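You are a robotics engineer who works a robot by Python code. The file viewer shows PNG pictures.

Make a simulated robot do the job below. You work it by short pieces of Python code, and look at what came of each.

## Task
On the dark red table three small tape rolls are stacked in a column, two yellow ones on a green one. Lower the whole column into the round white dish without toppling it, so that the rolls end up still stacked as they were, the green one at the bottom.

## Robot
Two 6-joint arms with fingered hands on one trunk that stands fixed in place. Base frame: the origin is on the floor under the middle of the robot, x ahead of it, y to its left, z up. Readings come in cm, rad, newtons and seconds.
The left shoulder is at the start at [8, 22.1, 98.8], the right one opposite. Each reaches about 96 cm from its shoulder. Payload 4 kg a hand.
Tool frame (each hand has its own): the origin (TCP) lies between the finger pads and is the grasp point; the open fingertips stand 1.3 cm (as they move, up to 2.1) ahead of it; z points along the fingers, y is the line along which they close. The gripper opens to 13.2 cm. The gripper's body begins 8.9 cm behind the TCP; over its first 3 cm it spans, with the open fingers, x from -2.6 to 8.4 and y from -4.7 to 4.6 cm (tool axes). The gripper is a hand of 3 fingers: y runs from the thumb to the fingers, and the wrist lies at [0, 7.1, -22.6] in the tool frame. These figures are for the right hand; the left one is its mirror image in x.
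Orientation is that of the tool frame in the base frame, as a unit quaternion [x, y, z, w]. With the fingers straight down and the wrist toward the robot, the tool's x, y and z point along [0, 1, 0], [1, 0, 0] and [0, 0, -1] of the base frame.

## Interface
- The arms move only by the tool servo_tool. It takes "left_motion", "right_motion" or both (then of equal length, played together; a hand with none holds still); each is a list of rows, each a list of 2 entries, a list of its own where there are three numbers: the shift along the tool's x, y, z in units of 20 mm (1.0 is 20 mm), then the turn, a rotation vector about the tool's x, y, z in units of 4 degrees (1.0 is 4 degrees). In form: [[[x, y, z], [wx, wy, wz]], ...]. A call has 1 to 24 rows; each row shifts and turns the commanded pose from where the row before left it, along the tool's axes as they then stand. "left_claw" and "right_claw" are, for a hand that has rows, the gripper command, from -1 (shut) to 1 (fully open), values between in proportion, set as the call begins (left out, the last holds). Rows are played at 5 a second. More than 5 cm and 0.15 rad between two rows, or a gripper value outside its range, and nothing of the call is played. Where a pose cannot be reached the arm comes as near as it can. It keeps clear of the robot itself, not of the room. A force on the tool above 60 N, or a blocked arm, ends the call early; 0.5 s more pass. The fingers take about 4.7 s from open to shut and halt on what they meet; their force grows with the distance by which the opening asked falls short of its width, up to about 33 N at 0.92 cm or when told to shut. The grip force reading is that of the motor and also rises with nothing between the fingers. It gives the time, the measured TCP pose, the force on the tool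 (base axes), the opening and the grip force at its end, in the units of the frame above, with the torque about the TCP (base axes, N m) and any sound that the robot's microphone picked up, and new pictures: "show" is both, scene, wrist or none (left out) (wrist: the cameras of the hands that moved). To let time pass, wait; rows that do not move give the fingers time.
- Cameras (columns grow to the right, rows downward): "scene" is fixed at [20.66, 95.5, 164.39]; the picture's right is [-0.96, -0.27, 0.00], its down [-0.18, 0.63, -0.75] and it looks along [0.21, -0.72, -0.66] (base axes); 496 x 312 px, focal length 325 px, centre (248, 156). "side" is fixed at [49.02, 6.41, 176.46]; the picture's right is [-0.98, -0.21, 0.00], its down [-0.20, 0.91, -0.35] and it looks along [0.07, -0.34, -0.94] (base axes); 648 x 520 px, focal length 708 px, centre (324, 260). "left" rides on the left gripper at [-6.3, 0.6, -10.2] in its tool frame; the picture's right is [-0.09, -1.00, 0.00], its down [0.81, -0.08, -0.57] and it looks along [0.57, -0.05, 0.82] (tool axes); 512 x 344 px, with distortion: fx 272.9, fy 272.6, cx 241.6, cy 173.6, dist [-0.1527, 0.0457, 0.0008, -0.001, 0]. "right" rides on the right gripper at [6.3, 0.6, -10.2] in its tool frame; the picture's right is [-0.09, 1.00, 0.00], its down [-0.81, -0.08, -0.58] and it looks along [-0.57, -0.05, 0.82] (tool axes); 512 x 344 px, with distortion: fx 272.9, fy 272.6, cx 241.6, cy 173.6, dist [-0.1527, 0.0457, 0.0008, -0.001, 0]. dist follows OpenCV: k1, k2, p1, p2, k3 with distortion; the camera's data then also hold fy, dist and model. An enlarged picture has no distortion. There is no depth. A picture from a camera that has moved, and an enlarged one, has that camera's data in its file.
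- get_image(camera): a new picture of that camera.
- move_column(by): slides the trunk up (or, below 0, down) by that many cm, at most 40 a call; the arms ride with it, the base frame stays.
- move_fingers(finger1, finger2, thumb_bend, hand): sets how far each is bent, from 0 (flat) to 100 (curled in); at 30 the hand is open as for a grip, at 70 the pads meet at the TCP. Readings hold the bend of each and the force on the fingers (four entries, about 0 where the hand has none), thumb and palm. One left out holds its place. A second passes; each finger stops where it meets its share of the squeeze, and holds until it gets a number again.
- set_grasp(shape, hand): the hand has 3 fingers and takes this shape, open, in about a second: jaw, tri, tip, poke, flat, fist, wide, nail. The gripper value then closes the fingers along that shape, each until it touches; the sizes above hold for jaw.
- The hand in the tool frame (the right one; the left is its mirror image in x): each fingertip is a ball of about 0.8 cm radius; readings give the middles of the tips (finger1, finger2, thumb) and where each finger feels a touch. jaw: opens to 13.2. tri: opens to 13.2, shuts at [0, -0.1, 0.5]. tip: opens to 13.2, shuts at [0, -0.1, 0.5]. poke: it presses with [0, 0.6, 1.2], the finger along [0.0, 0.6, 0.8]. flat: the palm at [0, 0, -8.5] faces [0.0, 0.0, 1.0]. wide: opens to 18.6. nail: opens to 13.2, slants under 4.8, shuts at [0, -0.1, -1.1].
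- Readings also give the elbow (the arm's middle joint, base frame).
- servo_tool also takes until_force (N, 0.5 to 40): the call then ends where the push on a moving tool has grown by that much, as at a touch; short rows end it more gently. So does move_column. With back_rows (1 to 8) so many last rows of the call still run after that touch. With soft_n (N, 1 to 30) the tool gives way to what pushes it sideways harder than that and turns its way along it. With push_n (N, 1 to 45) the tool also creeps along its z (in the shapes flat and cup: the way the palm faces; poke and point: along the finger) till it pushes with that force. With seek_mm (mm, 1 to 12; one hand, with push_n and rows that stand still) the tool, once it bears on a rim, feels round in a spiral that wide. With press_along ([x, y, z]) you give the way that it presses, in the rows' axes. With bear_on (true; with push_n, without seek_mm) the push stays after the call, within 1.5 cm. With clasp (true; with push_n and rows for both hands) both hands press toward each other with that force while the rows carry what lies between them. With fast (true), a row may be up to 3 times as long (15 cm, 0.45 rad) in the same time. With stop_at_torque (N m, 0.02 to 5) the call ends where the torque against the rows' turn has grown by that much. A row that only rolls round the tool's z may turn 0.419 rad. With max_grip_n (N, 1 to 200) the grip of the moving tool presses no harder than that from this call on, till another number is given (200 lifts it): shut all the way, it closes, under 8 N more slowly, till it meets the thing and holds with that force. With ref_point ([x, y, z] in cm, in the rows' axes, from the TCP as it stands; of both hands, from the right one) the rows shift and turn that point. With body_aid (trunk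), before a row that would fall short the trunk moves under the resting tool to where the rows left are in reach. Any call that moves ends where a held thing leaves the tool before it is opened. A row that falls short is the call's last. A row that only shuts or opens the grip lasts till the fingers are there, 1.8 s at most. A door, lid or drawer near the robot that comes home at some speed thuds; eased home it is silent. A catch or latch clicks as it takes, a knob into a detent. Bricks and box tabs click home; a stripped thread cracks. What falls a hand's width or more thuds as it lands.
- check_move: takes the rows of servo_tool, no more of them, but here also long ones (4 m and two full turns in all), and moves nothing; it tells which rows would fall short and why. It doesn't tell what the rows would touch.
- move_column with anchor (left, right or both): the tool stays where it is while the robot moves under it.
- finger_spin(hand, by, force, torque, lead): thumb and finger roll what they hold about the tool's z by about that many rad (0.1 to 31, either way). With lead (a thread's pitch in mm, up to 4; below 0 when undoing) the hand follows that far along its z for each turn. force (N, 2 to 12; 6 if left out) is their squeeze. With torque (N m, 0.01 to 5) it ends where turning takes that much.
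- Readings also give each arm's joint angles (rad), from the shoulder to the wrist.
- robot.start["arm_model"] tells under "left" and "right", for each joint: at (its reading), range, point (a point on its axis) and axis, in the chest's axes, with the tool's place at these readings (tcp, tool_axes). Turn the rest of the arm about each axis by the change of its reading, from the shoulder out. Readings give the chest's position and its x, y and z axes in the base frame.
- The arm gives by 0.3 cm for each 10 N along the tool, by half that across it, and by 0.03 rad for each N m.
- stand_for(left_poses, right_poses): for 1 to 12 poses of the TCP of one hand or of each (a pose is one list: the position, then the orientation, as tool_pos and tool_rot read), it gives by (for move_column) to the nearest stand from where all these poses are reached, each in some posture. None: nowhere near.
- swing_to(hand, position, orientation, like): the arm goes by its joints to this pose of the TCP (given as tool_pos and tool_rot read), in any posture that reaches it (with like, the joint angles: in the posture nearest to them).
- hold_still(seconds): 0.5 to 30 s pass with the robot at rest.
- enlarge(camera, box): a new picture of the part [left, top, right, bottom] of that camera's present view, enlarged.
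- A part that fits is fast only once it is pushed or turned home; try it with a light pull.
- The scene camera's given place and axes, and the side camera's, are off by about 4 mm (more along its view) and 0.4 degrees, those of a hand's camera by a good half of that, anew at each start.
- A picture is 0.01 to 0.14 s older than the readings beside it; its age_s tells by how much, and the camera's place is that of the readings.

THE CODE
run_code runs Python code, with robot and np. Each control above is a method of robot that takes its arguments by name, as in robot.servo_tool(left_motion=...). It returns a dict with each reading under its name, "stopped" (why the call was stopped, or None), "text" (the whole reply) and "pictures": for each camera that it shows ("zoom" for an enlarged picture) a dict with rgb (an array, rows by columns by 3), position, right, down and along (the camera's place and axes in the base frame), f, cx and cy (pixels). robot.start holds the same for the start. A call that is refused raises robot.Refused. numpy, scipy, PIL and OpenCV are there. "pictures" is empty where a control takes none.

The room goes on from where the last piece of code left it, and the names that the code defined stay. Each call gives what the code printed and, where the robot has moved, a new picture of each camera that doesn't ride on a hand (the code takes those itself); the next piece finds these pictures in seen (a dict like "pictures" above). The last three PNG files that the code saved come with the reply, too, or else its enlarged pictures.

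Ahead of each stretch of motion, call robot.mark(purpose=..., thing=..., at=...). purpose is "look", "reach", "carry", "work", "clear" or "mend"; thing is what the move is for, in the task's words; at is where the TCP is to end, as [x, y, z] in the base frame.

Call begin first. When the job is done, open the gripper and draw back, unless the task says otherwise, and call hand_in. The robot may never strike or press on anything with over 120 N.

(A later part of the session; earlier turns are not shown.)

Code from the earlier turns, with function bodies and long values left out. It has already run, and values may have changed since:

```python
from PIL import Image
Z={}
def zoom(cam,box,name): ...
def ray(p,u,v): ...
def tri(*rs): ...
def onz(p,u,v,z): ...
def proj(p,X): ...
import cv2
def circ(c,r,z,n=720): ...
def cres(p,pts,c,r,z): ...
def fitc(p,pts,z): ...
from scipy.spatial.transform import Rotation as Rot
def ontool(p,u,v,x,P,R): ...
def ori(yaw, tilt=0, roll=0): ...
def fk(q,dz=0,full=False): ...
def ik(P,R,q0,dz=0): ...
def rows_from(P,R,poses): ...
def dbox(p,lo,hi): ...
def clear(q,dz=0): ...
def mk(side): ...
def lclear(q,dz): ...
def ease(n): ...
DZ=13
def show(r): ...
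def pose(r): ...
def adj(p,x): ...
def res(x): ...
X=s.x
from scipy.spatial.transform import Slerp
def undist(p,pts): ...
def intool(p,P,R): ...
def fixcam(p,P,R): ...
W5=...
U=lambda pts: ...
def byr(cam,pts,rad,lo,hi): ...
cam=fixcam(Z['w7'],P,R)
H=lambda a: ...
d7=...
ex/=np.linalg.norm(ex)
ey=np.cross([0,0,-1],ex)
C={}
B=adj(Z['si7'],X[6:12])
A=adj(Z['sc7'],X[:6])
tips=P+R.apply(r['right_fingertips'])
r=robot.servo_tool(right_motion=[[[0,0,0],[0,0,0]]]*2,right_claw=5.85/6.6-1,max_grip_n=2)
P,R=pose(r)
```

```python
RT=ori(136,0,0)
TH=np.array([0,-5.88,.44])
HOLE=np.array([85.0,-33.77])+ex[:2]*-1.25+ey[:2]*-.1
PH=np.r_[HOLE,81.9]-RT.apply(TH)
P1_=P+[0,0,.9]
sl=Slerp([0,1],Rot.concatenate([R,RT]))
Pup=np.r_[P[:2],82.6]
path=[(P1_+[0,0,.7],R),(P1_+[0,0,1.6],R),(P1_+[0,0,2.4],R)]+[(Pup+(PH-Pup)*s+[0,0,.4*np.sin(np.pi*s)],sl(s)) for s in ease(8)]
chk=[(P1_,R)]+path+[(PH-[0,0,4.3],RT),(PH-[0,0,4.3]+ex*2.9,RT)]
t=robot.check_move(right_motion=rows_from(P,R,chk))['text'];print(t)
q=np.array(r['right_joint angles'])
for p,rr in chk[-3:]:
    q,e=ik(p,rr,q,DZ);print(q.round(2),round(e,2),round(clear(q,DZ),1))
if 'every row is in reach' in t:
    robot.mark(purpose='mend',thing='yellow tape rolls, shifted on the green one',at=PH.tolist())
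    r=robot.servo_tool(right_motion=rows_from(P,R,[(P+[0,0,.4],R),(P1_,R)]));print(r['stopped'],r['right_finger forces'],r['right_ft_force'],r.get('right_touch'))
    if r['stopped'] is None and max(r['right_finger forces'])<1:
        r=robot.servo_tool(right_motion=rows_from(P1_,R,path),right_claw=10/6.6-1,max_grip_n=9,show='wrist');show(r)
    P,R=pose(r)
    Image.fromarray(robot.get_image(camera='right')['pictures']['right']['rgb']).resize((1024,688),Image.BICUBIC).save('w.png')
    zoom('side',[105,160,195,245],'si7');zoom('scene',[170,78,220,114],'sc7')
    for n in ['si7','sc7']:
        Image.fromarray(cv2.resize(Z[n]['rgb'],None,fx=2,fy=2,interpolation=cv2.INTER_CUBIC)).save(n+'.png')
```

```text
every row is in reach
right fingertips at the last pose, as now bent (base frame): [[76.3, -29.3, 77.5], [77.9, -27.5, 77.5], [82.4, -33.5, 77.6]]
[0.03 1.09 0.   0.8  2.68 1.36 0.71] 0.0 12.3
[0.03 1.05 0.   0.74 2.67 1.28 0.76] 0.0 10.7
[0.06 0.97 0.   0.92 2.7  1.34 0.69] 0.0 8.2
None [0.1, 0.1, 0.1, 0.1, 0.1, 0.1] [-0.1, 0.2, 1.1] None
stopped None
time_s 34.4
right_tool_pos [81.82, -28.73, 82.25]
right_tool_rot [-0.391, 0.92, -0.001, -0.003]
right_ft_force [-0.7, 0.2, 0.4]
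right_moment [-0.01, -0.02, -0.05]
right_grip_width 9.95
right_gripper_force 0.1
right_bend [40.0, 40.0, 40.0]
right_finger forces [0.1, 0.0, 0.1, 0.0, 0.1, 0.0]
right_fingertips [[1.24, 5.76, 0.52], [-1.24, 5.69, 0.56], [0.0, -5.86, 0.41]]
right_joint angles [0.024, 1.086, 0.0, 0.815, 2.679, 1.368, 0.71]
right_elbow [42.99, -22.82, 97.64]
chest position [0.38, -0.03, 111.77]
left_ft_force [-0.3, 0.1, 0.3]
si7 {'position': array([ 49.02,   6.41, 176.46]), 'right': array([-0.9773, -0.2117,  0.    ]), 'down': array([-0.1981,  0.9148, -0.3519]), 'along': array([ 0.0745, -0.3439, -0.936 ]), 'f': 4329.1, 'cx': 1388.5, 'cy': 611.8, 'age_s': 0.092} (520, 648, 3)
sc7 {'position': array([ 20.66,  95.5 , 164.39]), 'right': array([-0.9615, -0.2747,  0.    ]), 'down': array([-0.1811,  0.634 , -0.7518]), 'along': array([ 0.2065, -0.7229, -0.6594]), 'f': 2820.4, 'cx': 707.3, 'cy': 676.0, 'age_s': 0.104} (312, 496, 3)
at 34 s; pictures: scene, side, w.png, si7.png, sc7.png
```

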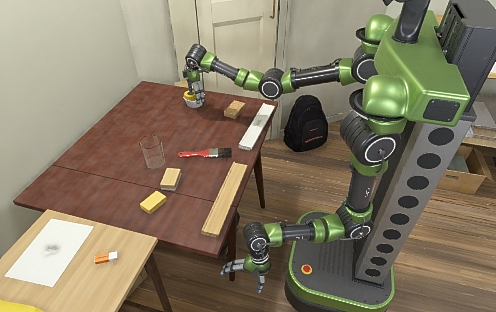

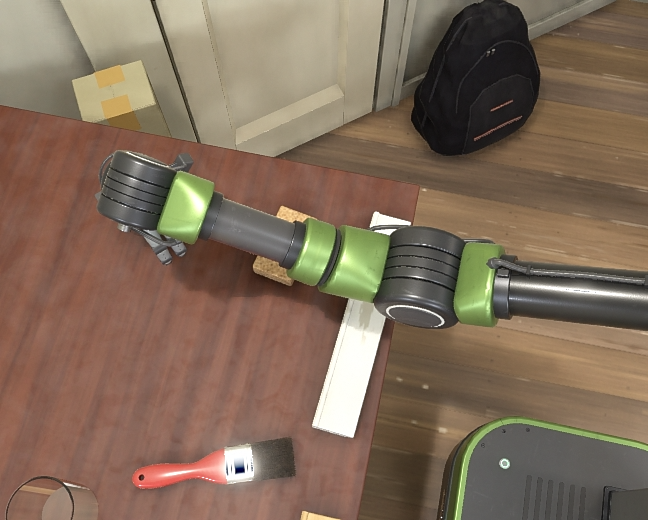

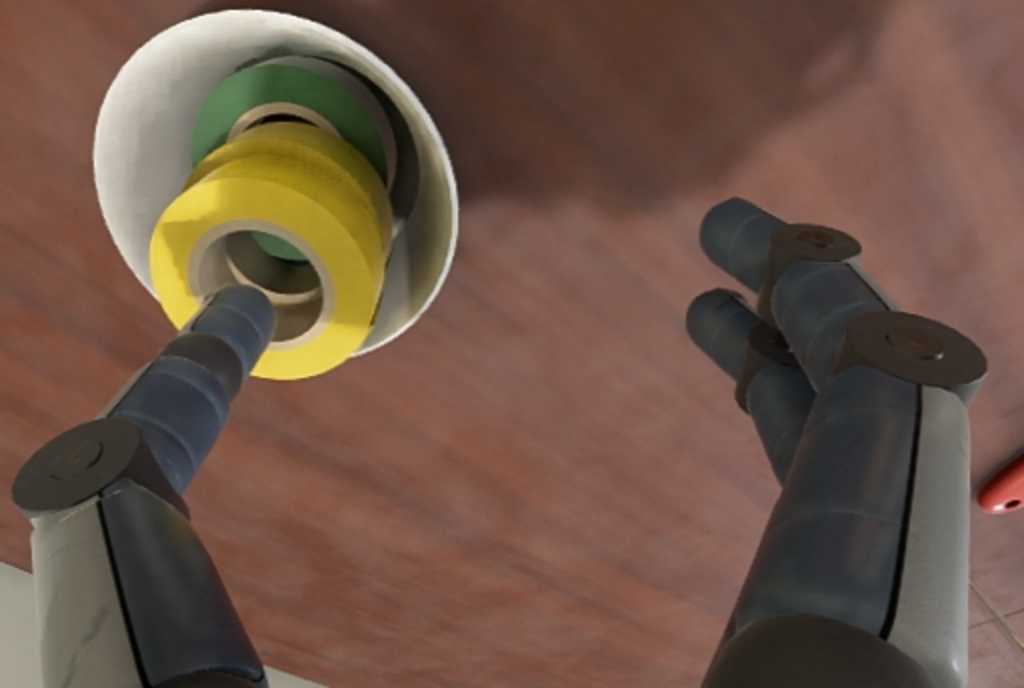

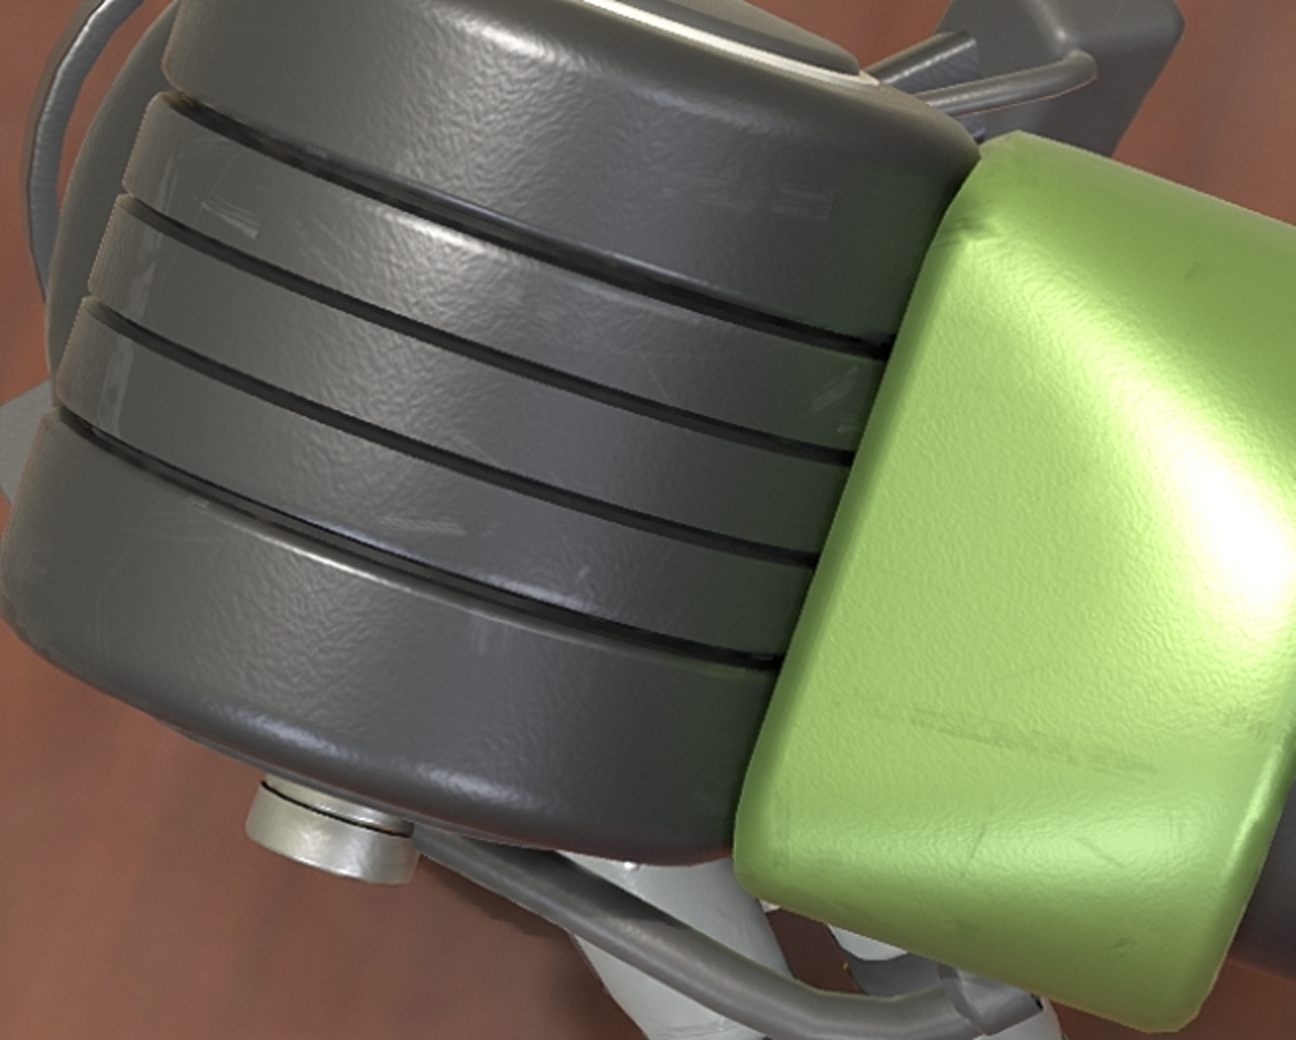

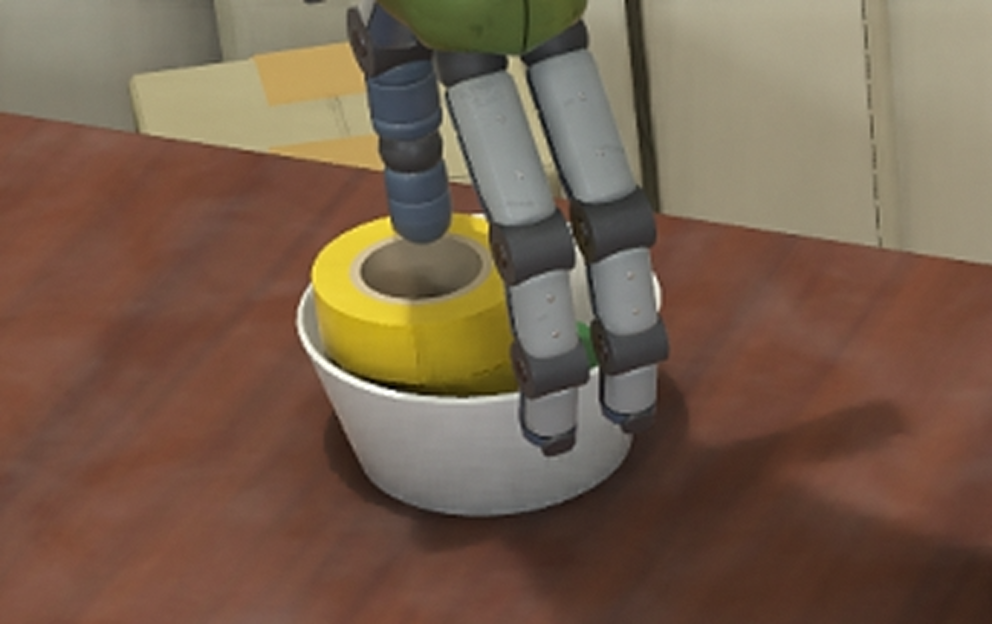

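```python
zoom('right',[40,0,240,200],'w8')
cam=fixcam(Z['w8'],P,R)
im=cv2.resize(Z['w8']['rgb'],None,fx=3,fy=3,interpolation=cv2.INTER_CUBIC)
im=(255*(im/255.)**.7).astype(np.uint8);Image.fromarray(im).save('w8.png')
D0=np.array([85.0,-33.77])
for c,rad,z in [(D0,5.19,78.3),(D0+.58*ex[:2]-.06*ey[:2],3.1,76.1),(D0-1*ex[:2]-.16*ey[:2],3.1,76.1),(D0-1.42*ex[:2]-.07*ey[:2],3.1,79.9)]:
    cv2.polylines(im,[(3*proj(cam,circ(c,rad,z))).astype(np.int32)],False,(255,0,0),1)
Image.fromarray(im).save('w8o.png')
print(P+R.apply(r['right_fingertips']))
c5=fixcam(W5,P,R)
for n,(u,v,x) in dict(tt=(238,318,0),t2=(200,371,0),t1=(78,462,1.1)).items():
    print(n,ontool(c5,*U([(u,v)])[0],x,P,R).round(2))
```

```text
w8 {'position': array([ 77.03, -32.84,  92.48]), 'right': array([-0.6526,  0.7577, -0.0016]), 'down': array([0.6213, 0.5363, 0.5714]), 'along': array([ 0.4338,  0.3718, -0.8207]), 'f': 417.6, 'cx': 431.6, 'cy': 301.8, 'age_s': 0.09} (346, 512, 3)
[[ 76.81002157 -25.62735959  81.74074706]
 [ 78.58135642 -23.89064627  81.68507237]
 [ 86.03700083 -32.79866917  81.83704094]]
tt [ 0.   -6.05  0.88]
t2 [ 0.   -6.12 -1.26]
t1 [ 1.1  -6.08 -4.97]
at 34 s; pictures: w8.png, w8o.png
```

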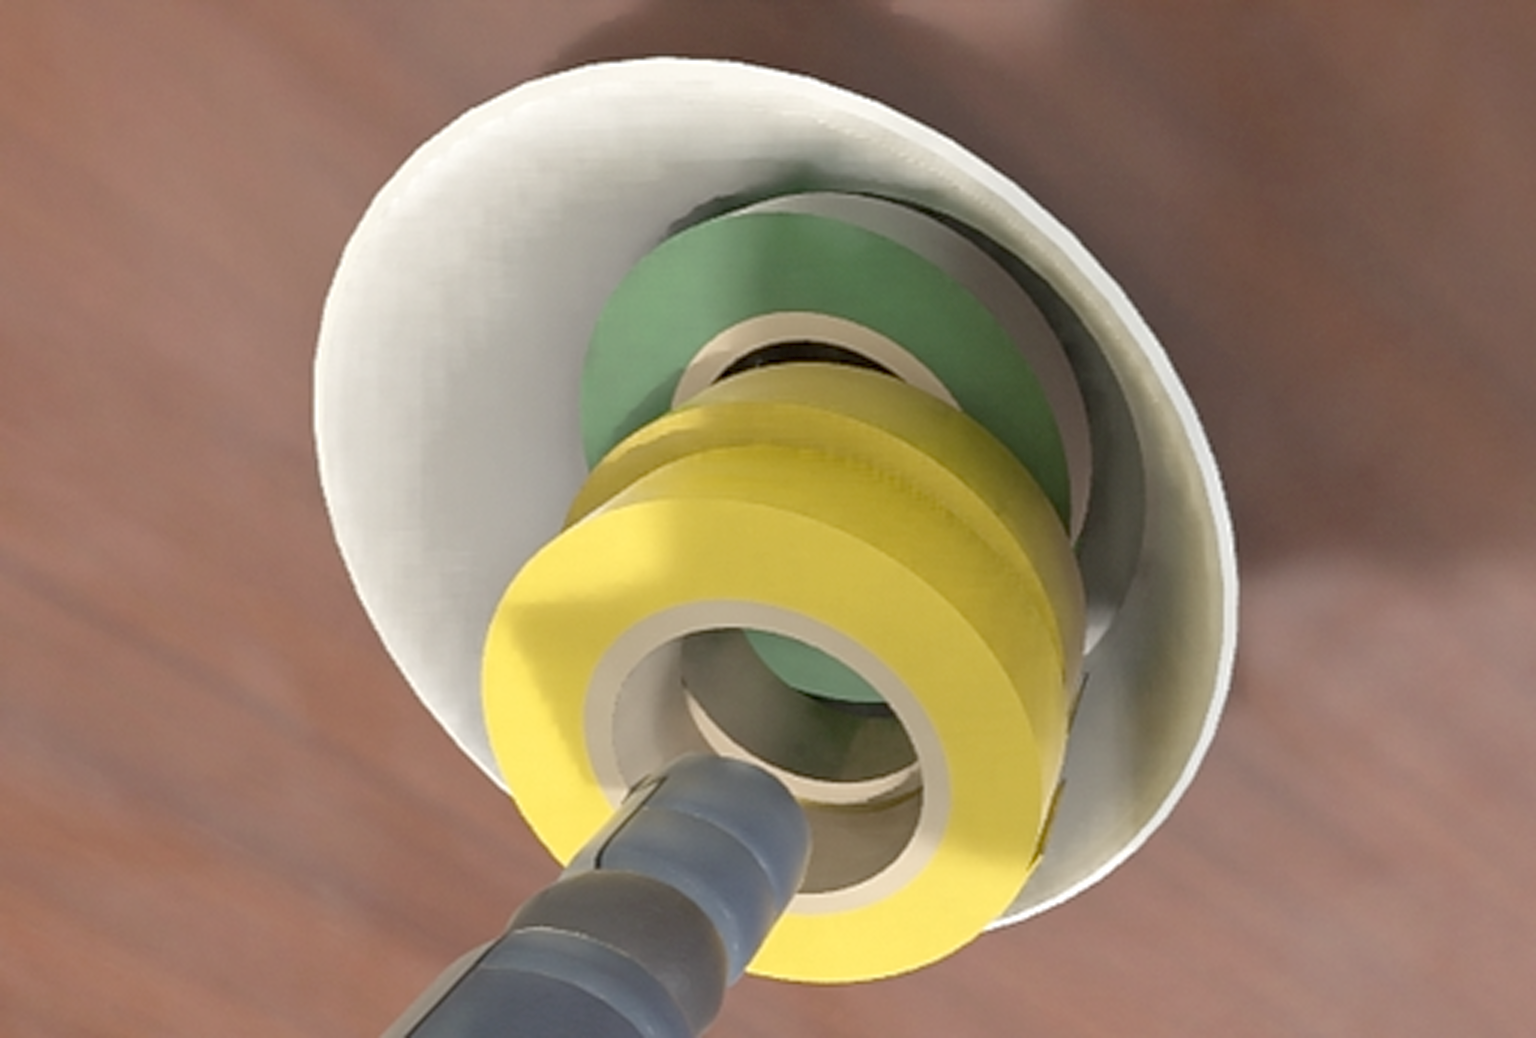

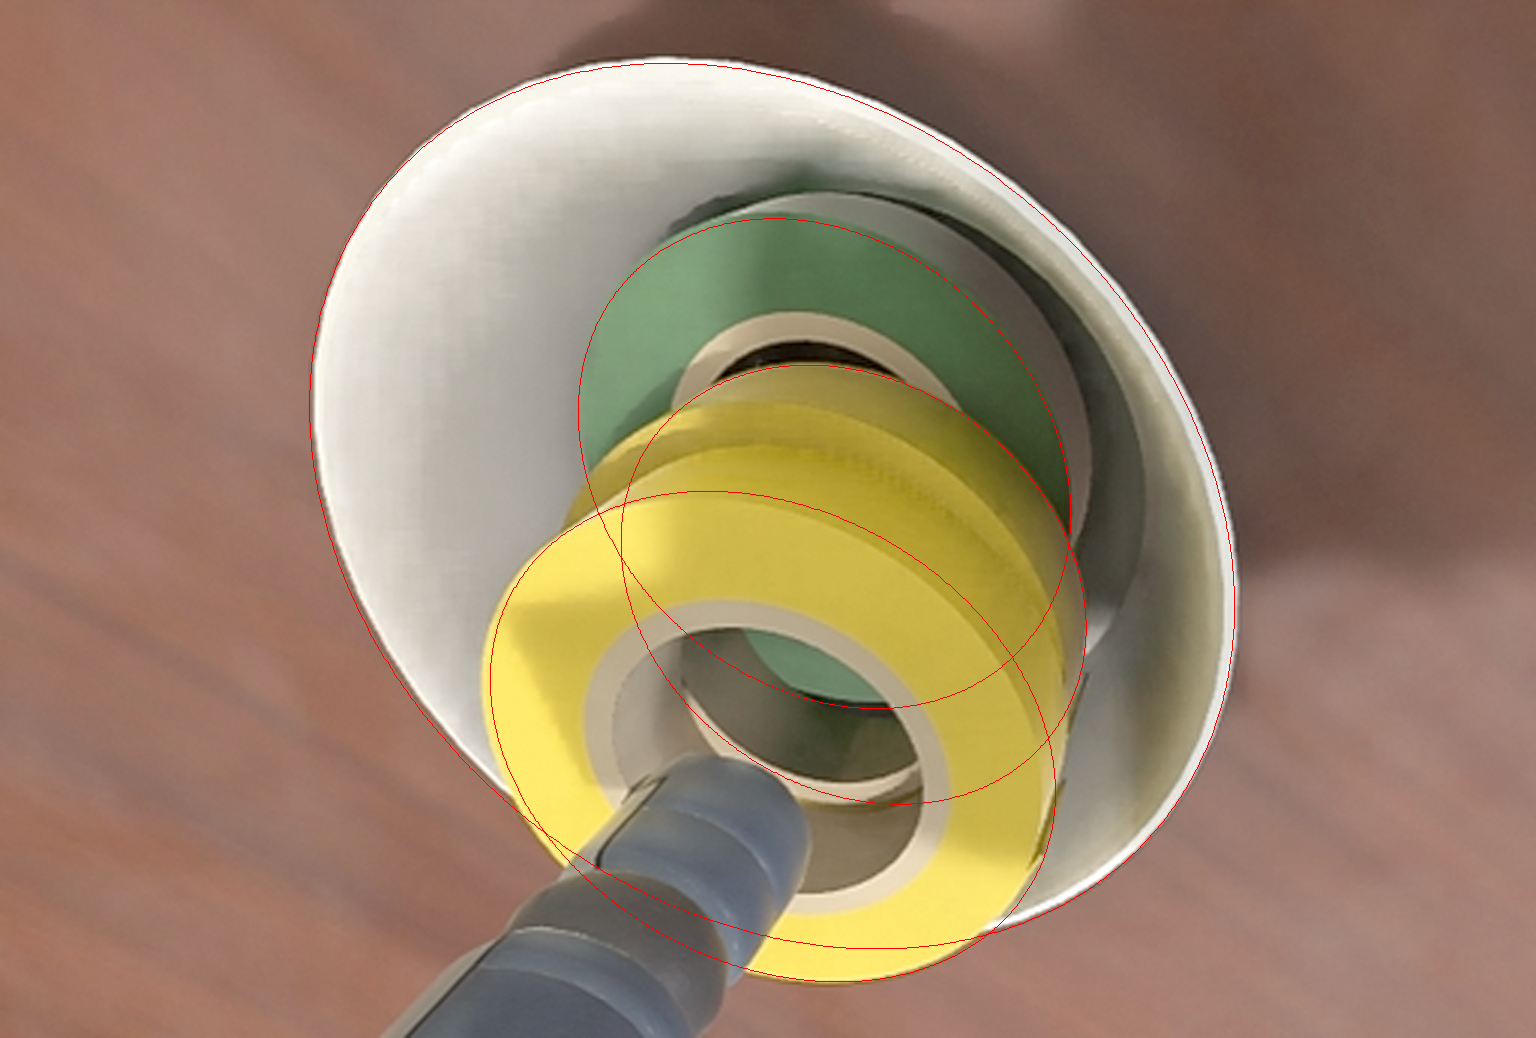

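```python
Pa=P+ex*.2+ey*.15+[0,0,77.6-81.84]
Pb=Pa+ex*2.45
path=[(P+(Pa-P)*[min(1,3*s),min(1,3*s),s],R) for s in ease(10)]+[(Pa+(Pb-Pa)*s,R) for s in ease(13)]
robot.mark(purpose='mend',thing='yellow tape rolls, back over the green one',at=Pb.tolist())
r=robot.servo_tool(right_motion=rows_from(P,R,path),until_force=4);show(r)
P,R=pose(r);print(Pb,(P+R.apply(r['right_fingertips'])-np.r_[D0,0])@np.array([ex,ey,[0,0,1]]).T)
zoom('right',[20,60,240,260],'w9');zoom('scene',[170,78,220,114],'sc7')
im=cv2.resize(Z['w9']['rgb'],None,fx=3,fy=3,interpolation=cv2.INTER_CUBIC)
im=(255*(im/255.)**.7).astype(np.uint8);Image.fromarray(im).save('w9.png')
Image.fromarray(cv2.resize(Z['sc7']['rgb'],None,fx=2,fy=2,interpolation=cv2.INTER_CUBIC)).save('sc7.png')
```

```text
stopped None
time_s 39.6
right_tool_pos [79.73, -30.62, 78.17]
right_tool_rot [-0.391, 0.92, -0.001, -0.003]
right_ft_force [0.0, 0.2, 0.4]
right_moment [-0.01, 0.01, 0.02]
right_grip_width 9.96
right_gripper_force 0.0
right_bend [40.0, 40.0, 40.0]
right_finger forces [0.0, 0.1, 0.0, 0.1, 0.2, 0.0]
right_fingertips [[1.24, 5.76, 0.52], [-1.24, 5.69, 0.56], [0.0, -5.86, 0.41]]
right_joint angles [0.054, 0.965, 0.0, 0.932, 2.693, 1.354, 0.688]
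right_elbow [40.97, -23.77, 93.5]
chest position [0.37, -0.04, 111.77]
left_ft_force [0.2, -0.5, 0.4]
[ 79.87366161 -30.53465146  78.01      ] [[ 2.62762843 11.74176467 77.66074706]
 [ 0.1479615  11.67068533 77.60507237]
 [ 1.39214948  0.12116145 77.75704094]]
w9 {'position': array([ 74.94, -34.77,  88.37]), 'right': array([-0.6515,  0.7586, -0.0012]), 'down': array([0.6222, 0.5352, 0.5713]), 'along': array([ 0.434 ,  0.3715, -0.8207]), 'f': 421.4, 'cx': 448.9, 'cy': 197.4, 'age_s': 0.108} (346, 512, 3)
sc7 {'position': array([ 20.66,  95.5 , 164.39]), 'right': array([-0.9615, -0.2747,  0.    ]), 'down': array([-0.1811,  0.634 , -0.7518]), 'along': array([ 0.2065, -0.7229, -0.6594]), 'f': 2820.4, 'cx': 707.3, 'cy': 676.0, 'age_s': 0.089} (312, 496, 3)
at 40 s; pictures: scene, side, w9.png, sc7.png
```

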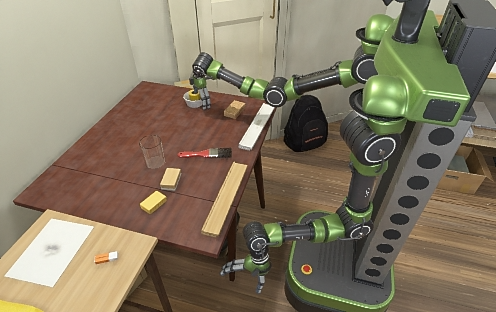

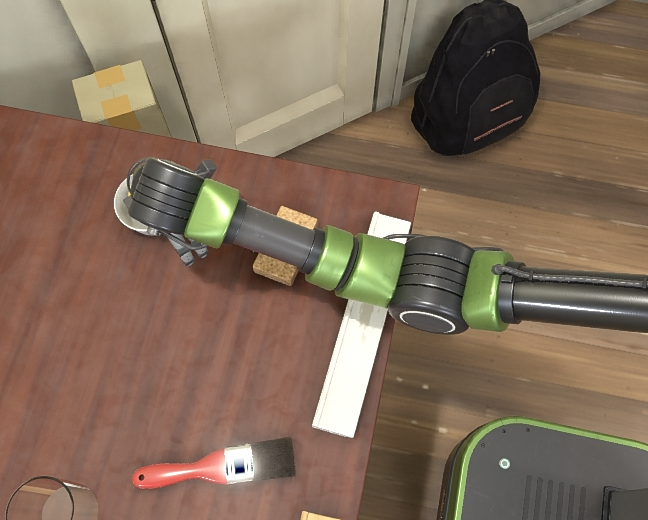

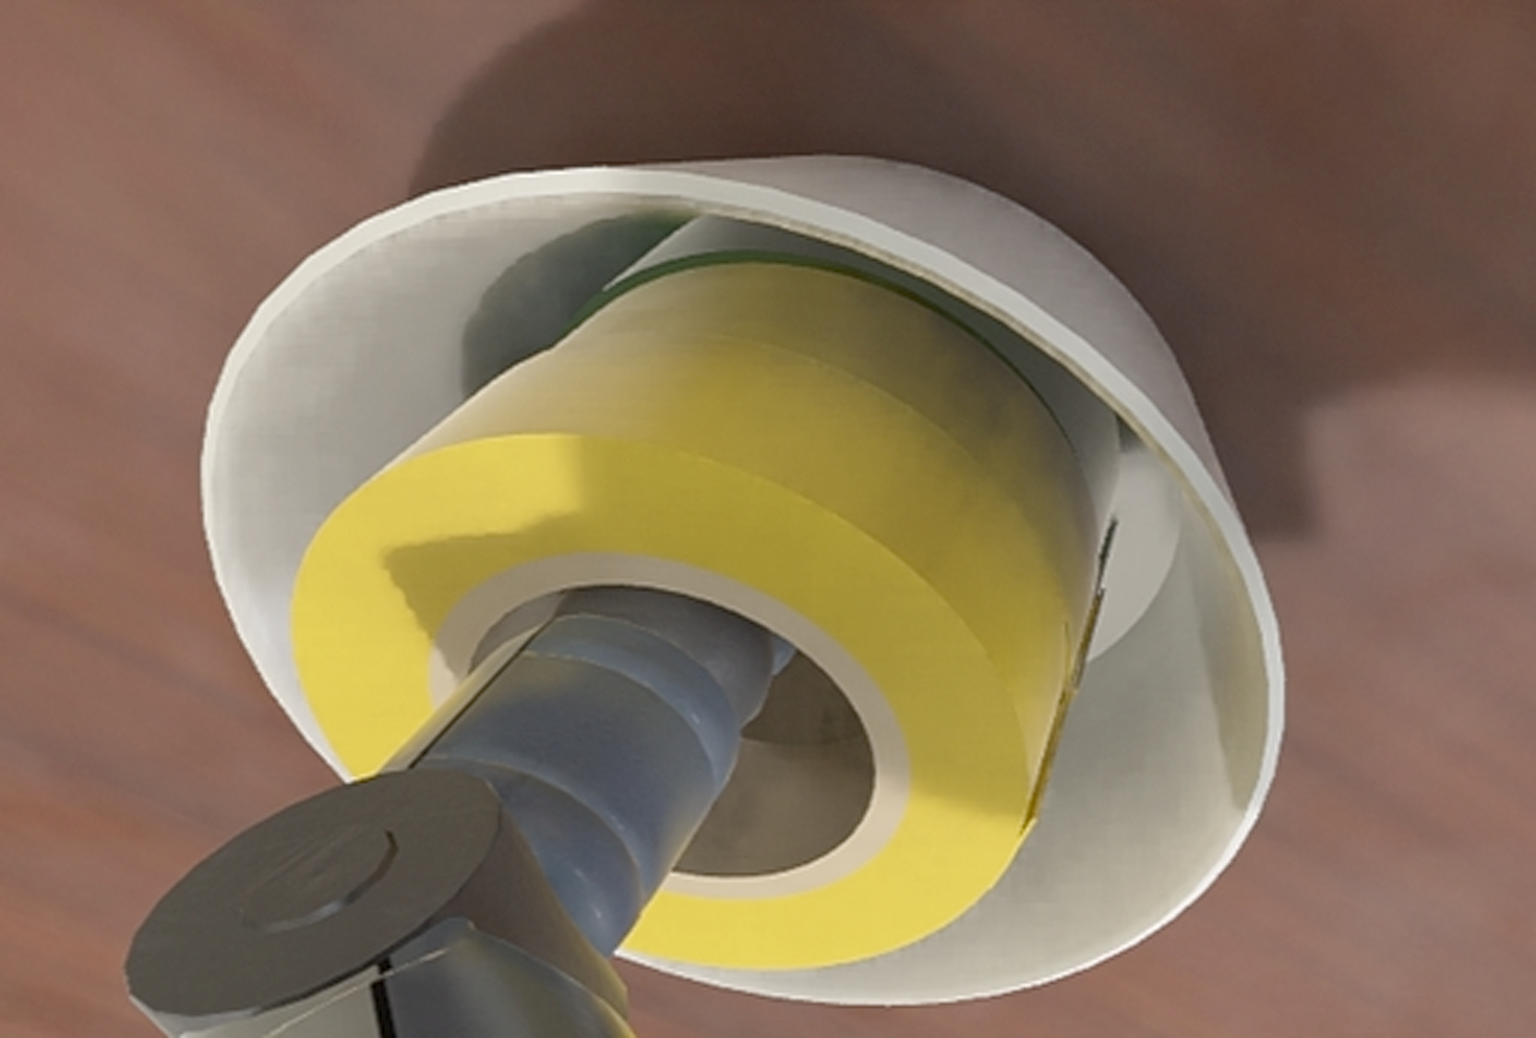

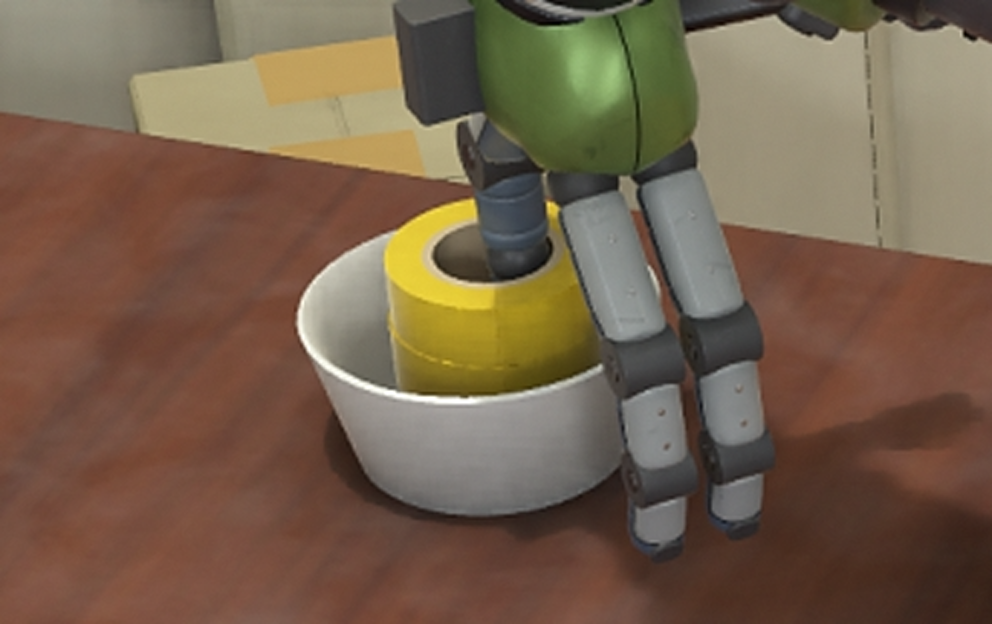

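```python
Pc=P-ex*.8;Pd=Pc+[0,0,5.5];Pe=np.array([70,-24,93.])
p1=[(P+(Pc-P)*s,R) for s in (.4,.85)]+[(Pc+(Pd-Pc)*s,R) for s in (.05,.17,.35,.56,.78,1)]
p2=[(Pd+(Pe-Pd)*[s**1.5,s**1.5,1-(1-s)**1.5],R) for s in np.sin(np.linspace(0,np.pi/2,10)[1:])]
q=np.array(r['right_joint angles']);cl=[]
for p,rr in p1+p2:
    q,e=ik(p,rr,q,DZ);cl.append(clear(q,DZ))
t=robot.check_move(right_motion=rows_from(P,R,p1+p2))['text'];print(t,min(cl))
if 'every row is in reach' in t and min(cl)>3:
    robot.mark(purpose='clear',thing='column of tape rolls in the round white dish',at=Pe.tolist())
    r=robot.servo_tool(right_motion=rows_from(P,R,p1));print(r['stopped'],r['right_finger forces'])
    if r['stopped'] is None:
        r=robot.servo_tool(right_motion=rows_from(Pd,R,p2),right_claw=1);show(r)
    P,R=pose(r)
zoom('side',[100,155,200,255],'siF');zoom('scene',[170,82,220,116],'scF')
```

```text
every row is in reach
right fingertips at the last pose, as now bent (base frame): [[65.0, -20.9, 92.4], [66.7, -19.3, 92.3], [74.2, -28.2, 92.5]] 8.577793419062663
None [0.1, 0.0, 0.0, 0.1, 0.1, 0.1]
stopped None
time_s 43.9
right_tool_pos [69.92, -24.01, 92.96]
right_tool_rot [-0.391, 0.92, -0.002, -0.002]
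right_ft_force [0.1, -0.2, 0.3]
right_moment [0.01, -0.01, 0.02]
right_grip_width 13.19
right_gripper_force 0.2
right_bend [29.0, 30.0, 29.0]
right_finger forces [0.0, 0.0, 0.0, 0.0, 0.1, 0.0]
right_fingertips [[1.22, 7.47, 0.46], [-1.16, 7.37, 0.46], [0.04, -7.54, 0.44]]
right_joint angles [-0.054, 0.909, 0.0, 1.538, 2.62, 1.883, 0.513]
right_elbow [39.78, -20.49, 91.59]
chest position [0.35, -0.02, 111.77]
left_ft_force [-0.6, -0.2, 0.0]
siF {'position': array([ 49.02,   6.41, 176.46]), 'right': array([-0.9773, -0.2117,  0.    ]), 'down': array([-0.1981,  0.9148, -0.3519]), 'along': array([ 0.0745, -0.3439, -0.936 ]), 'f': 3679.7, 'cx': 1228.8, 'cy': 546.0, 'age_s': 0.097} (520, 648, 3)
scF {'position': array([ 20.66,  95.5 , 164.39]), 'right': array([-0.9615, -0.2747,  0.    ]), 'down': array([-0.1811,  0.634 , -0.7518]), 'along': array([ 0.2065, -0.7229, -0.6594]), 'f': 2986.3, 'cx': 734.4, 'cy': 679.1, 'age_s': 0.109} (312, 496, 3)
at 44 s; pictures: scene, side, siF.png, scF.png
```

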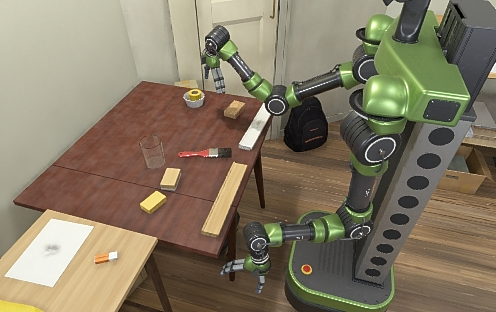

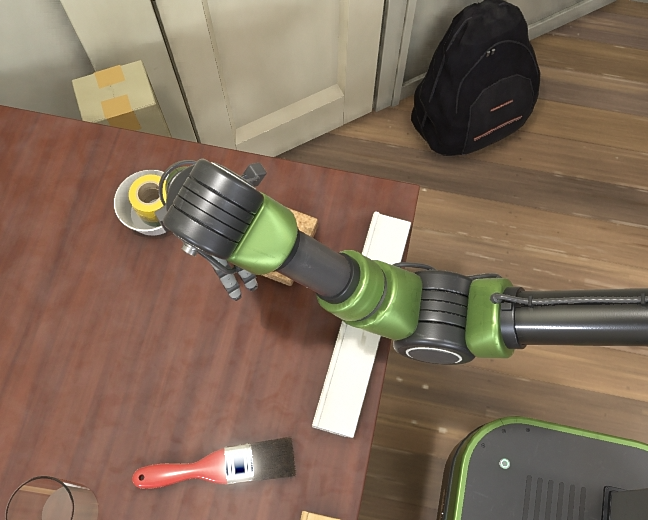

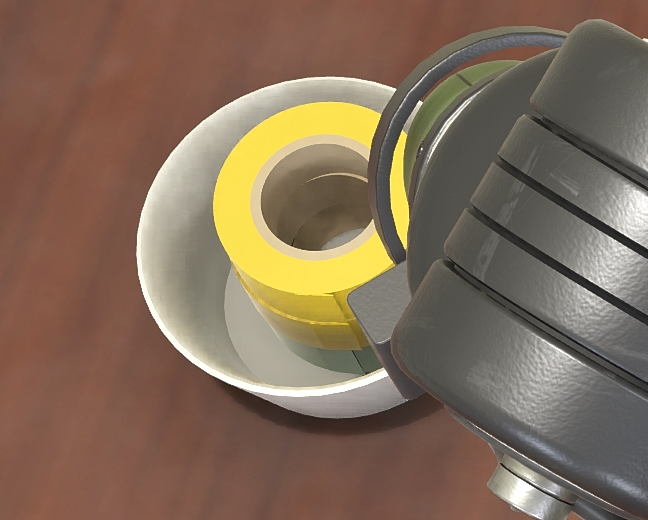

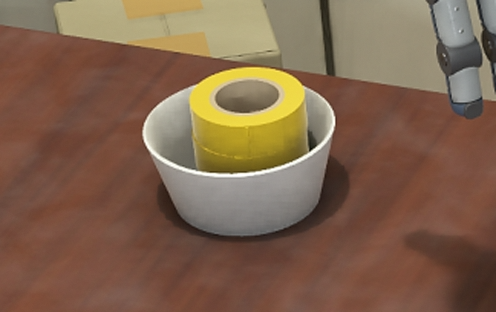

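Request:
hand_in()

```text
Handed in.
```

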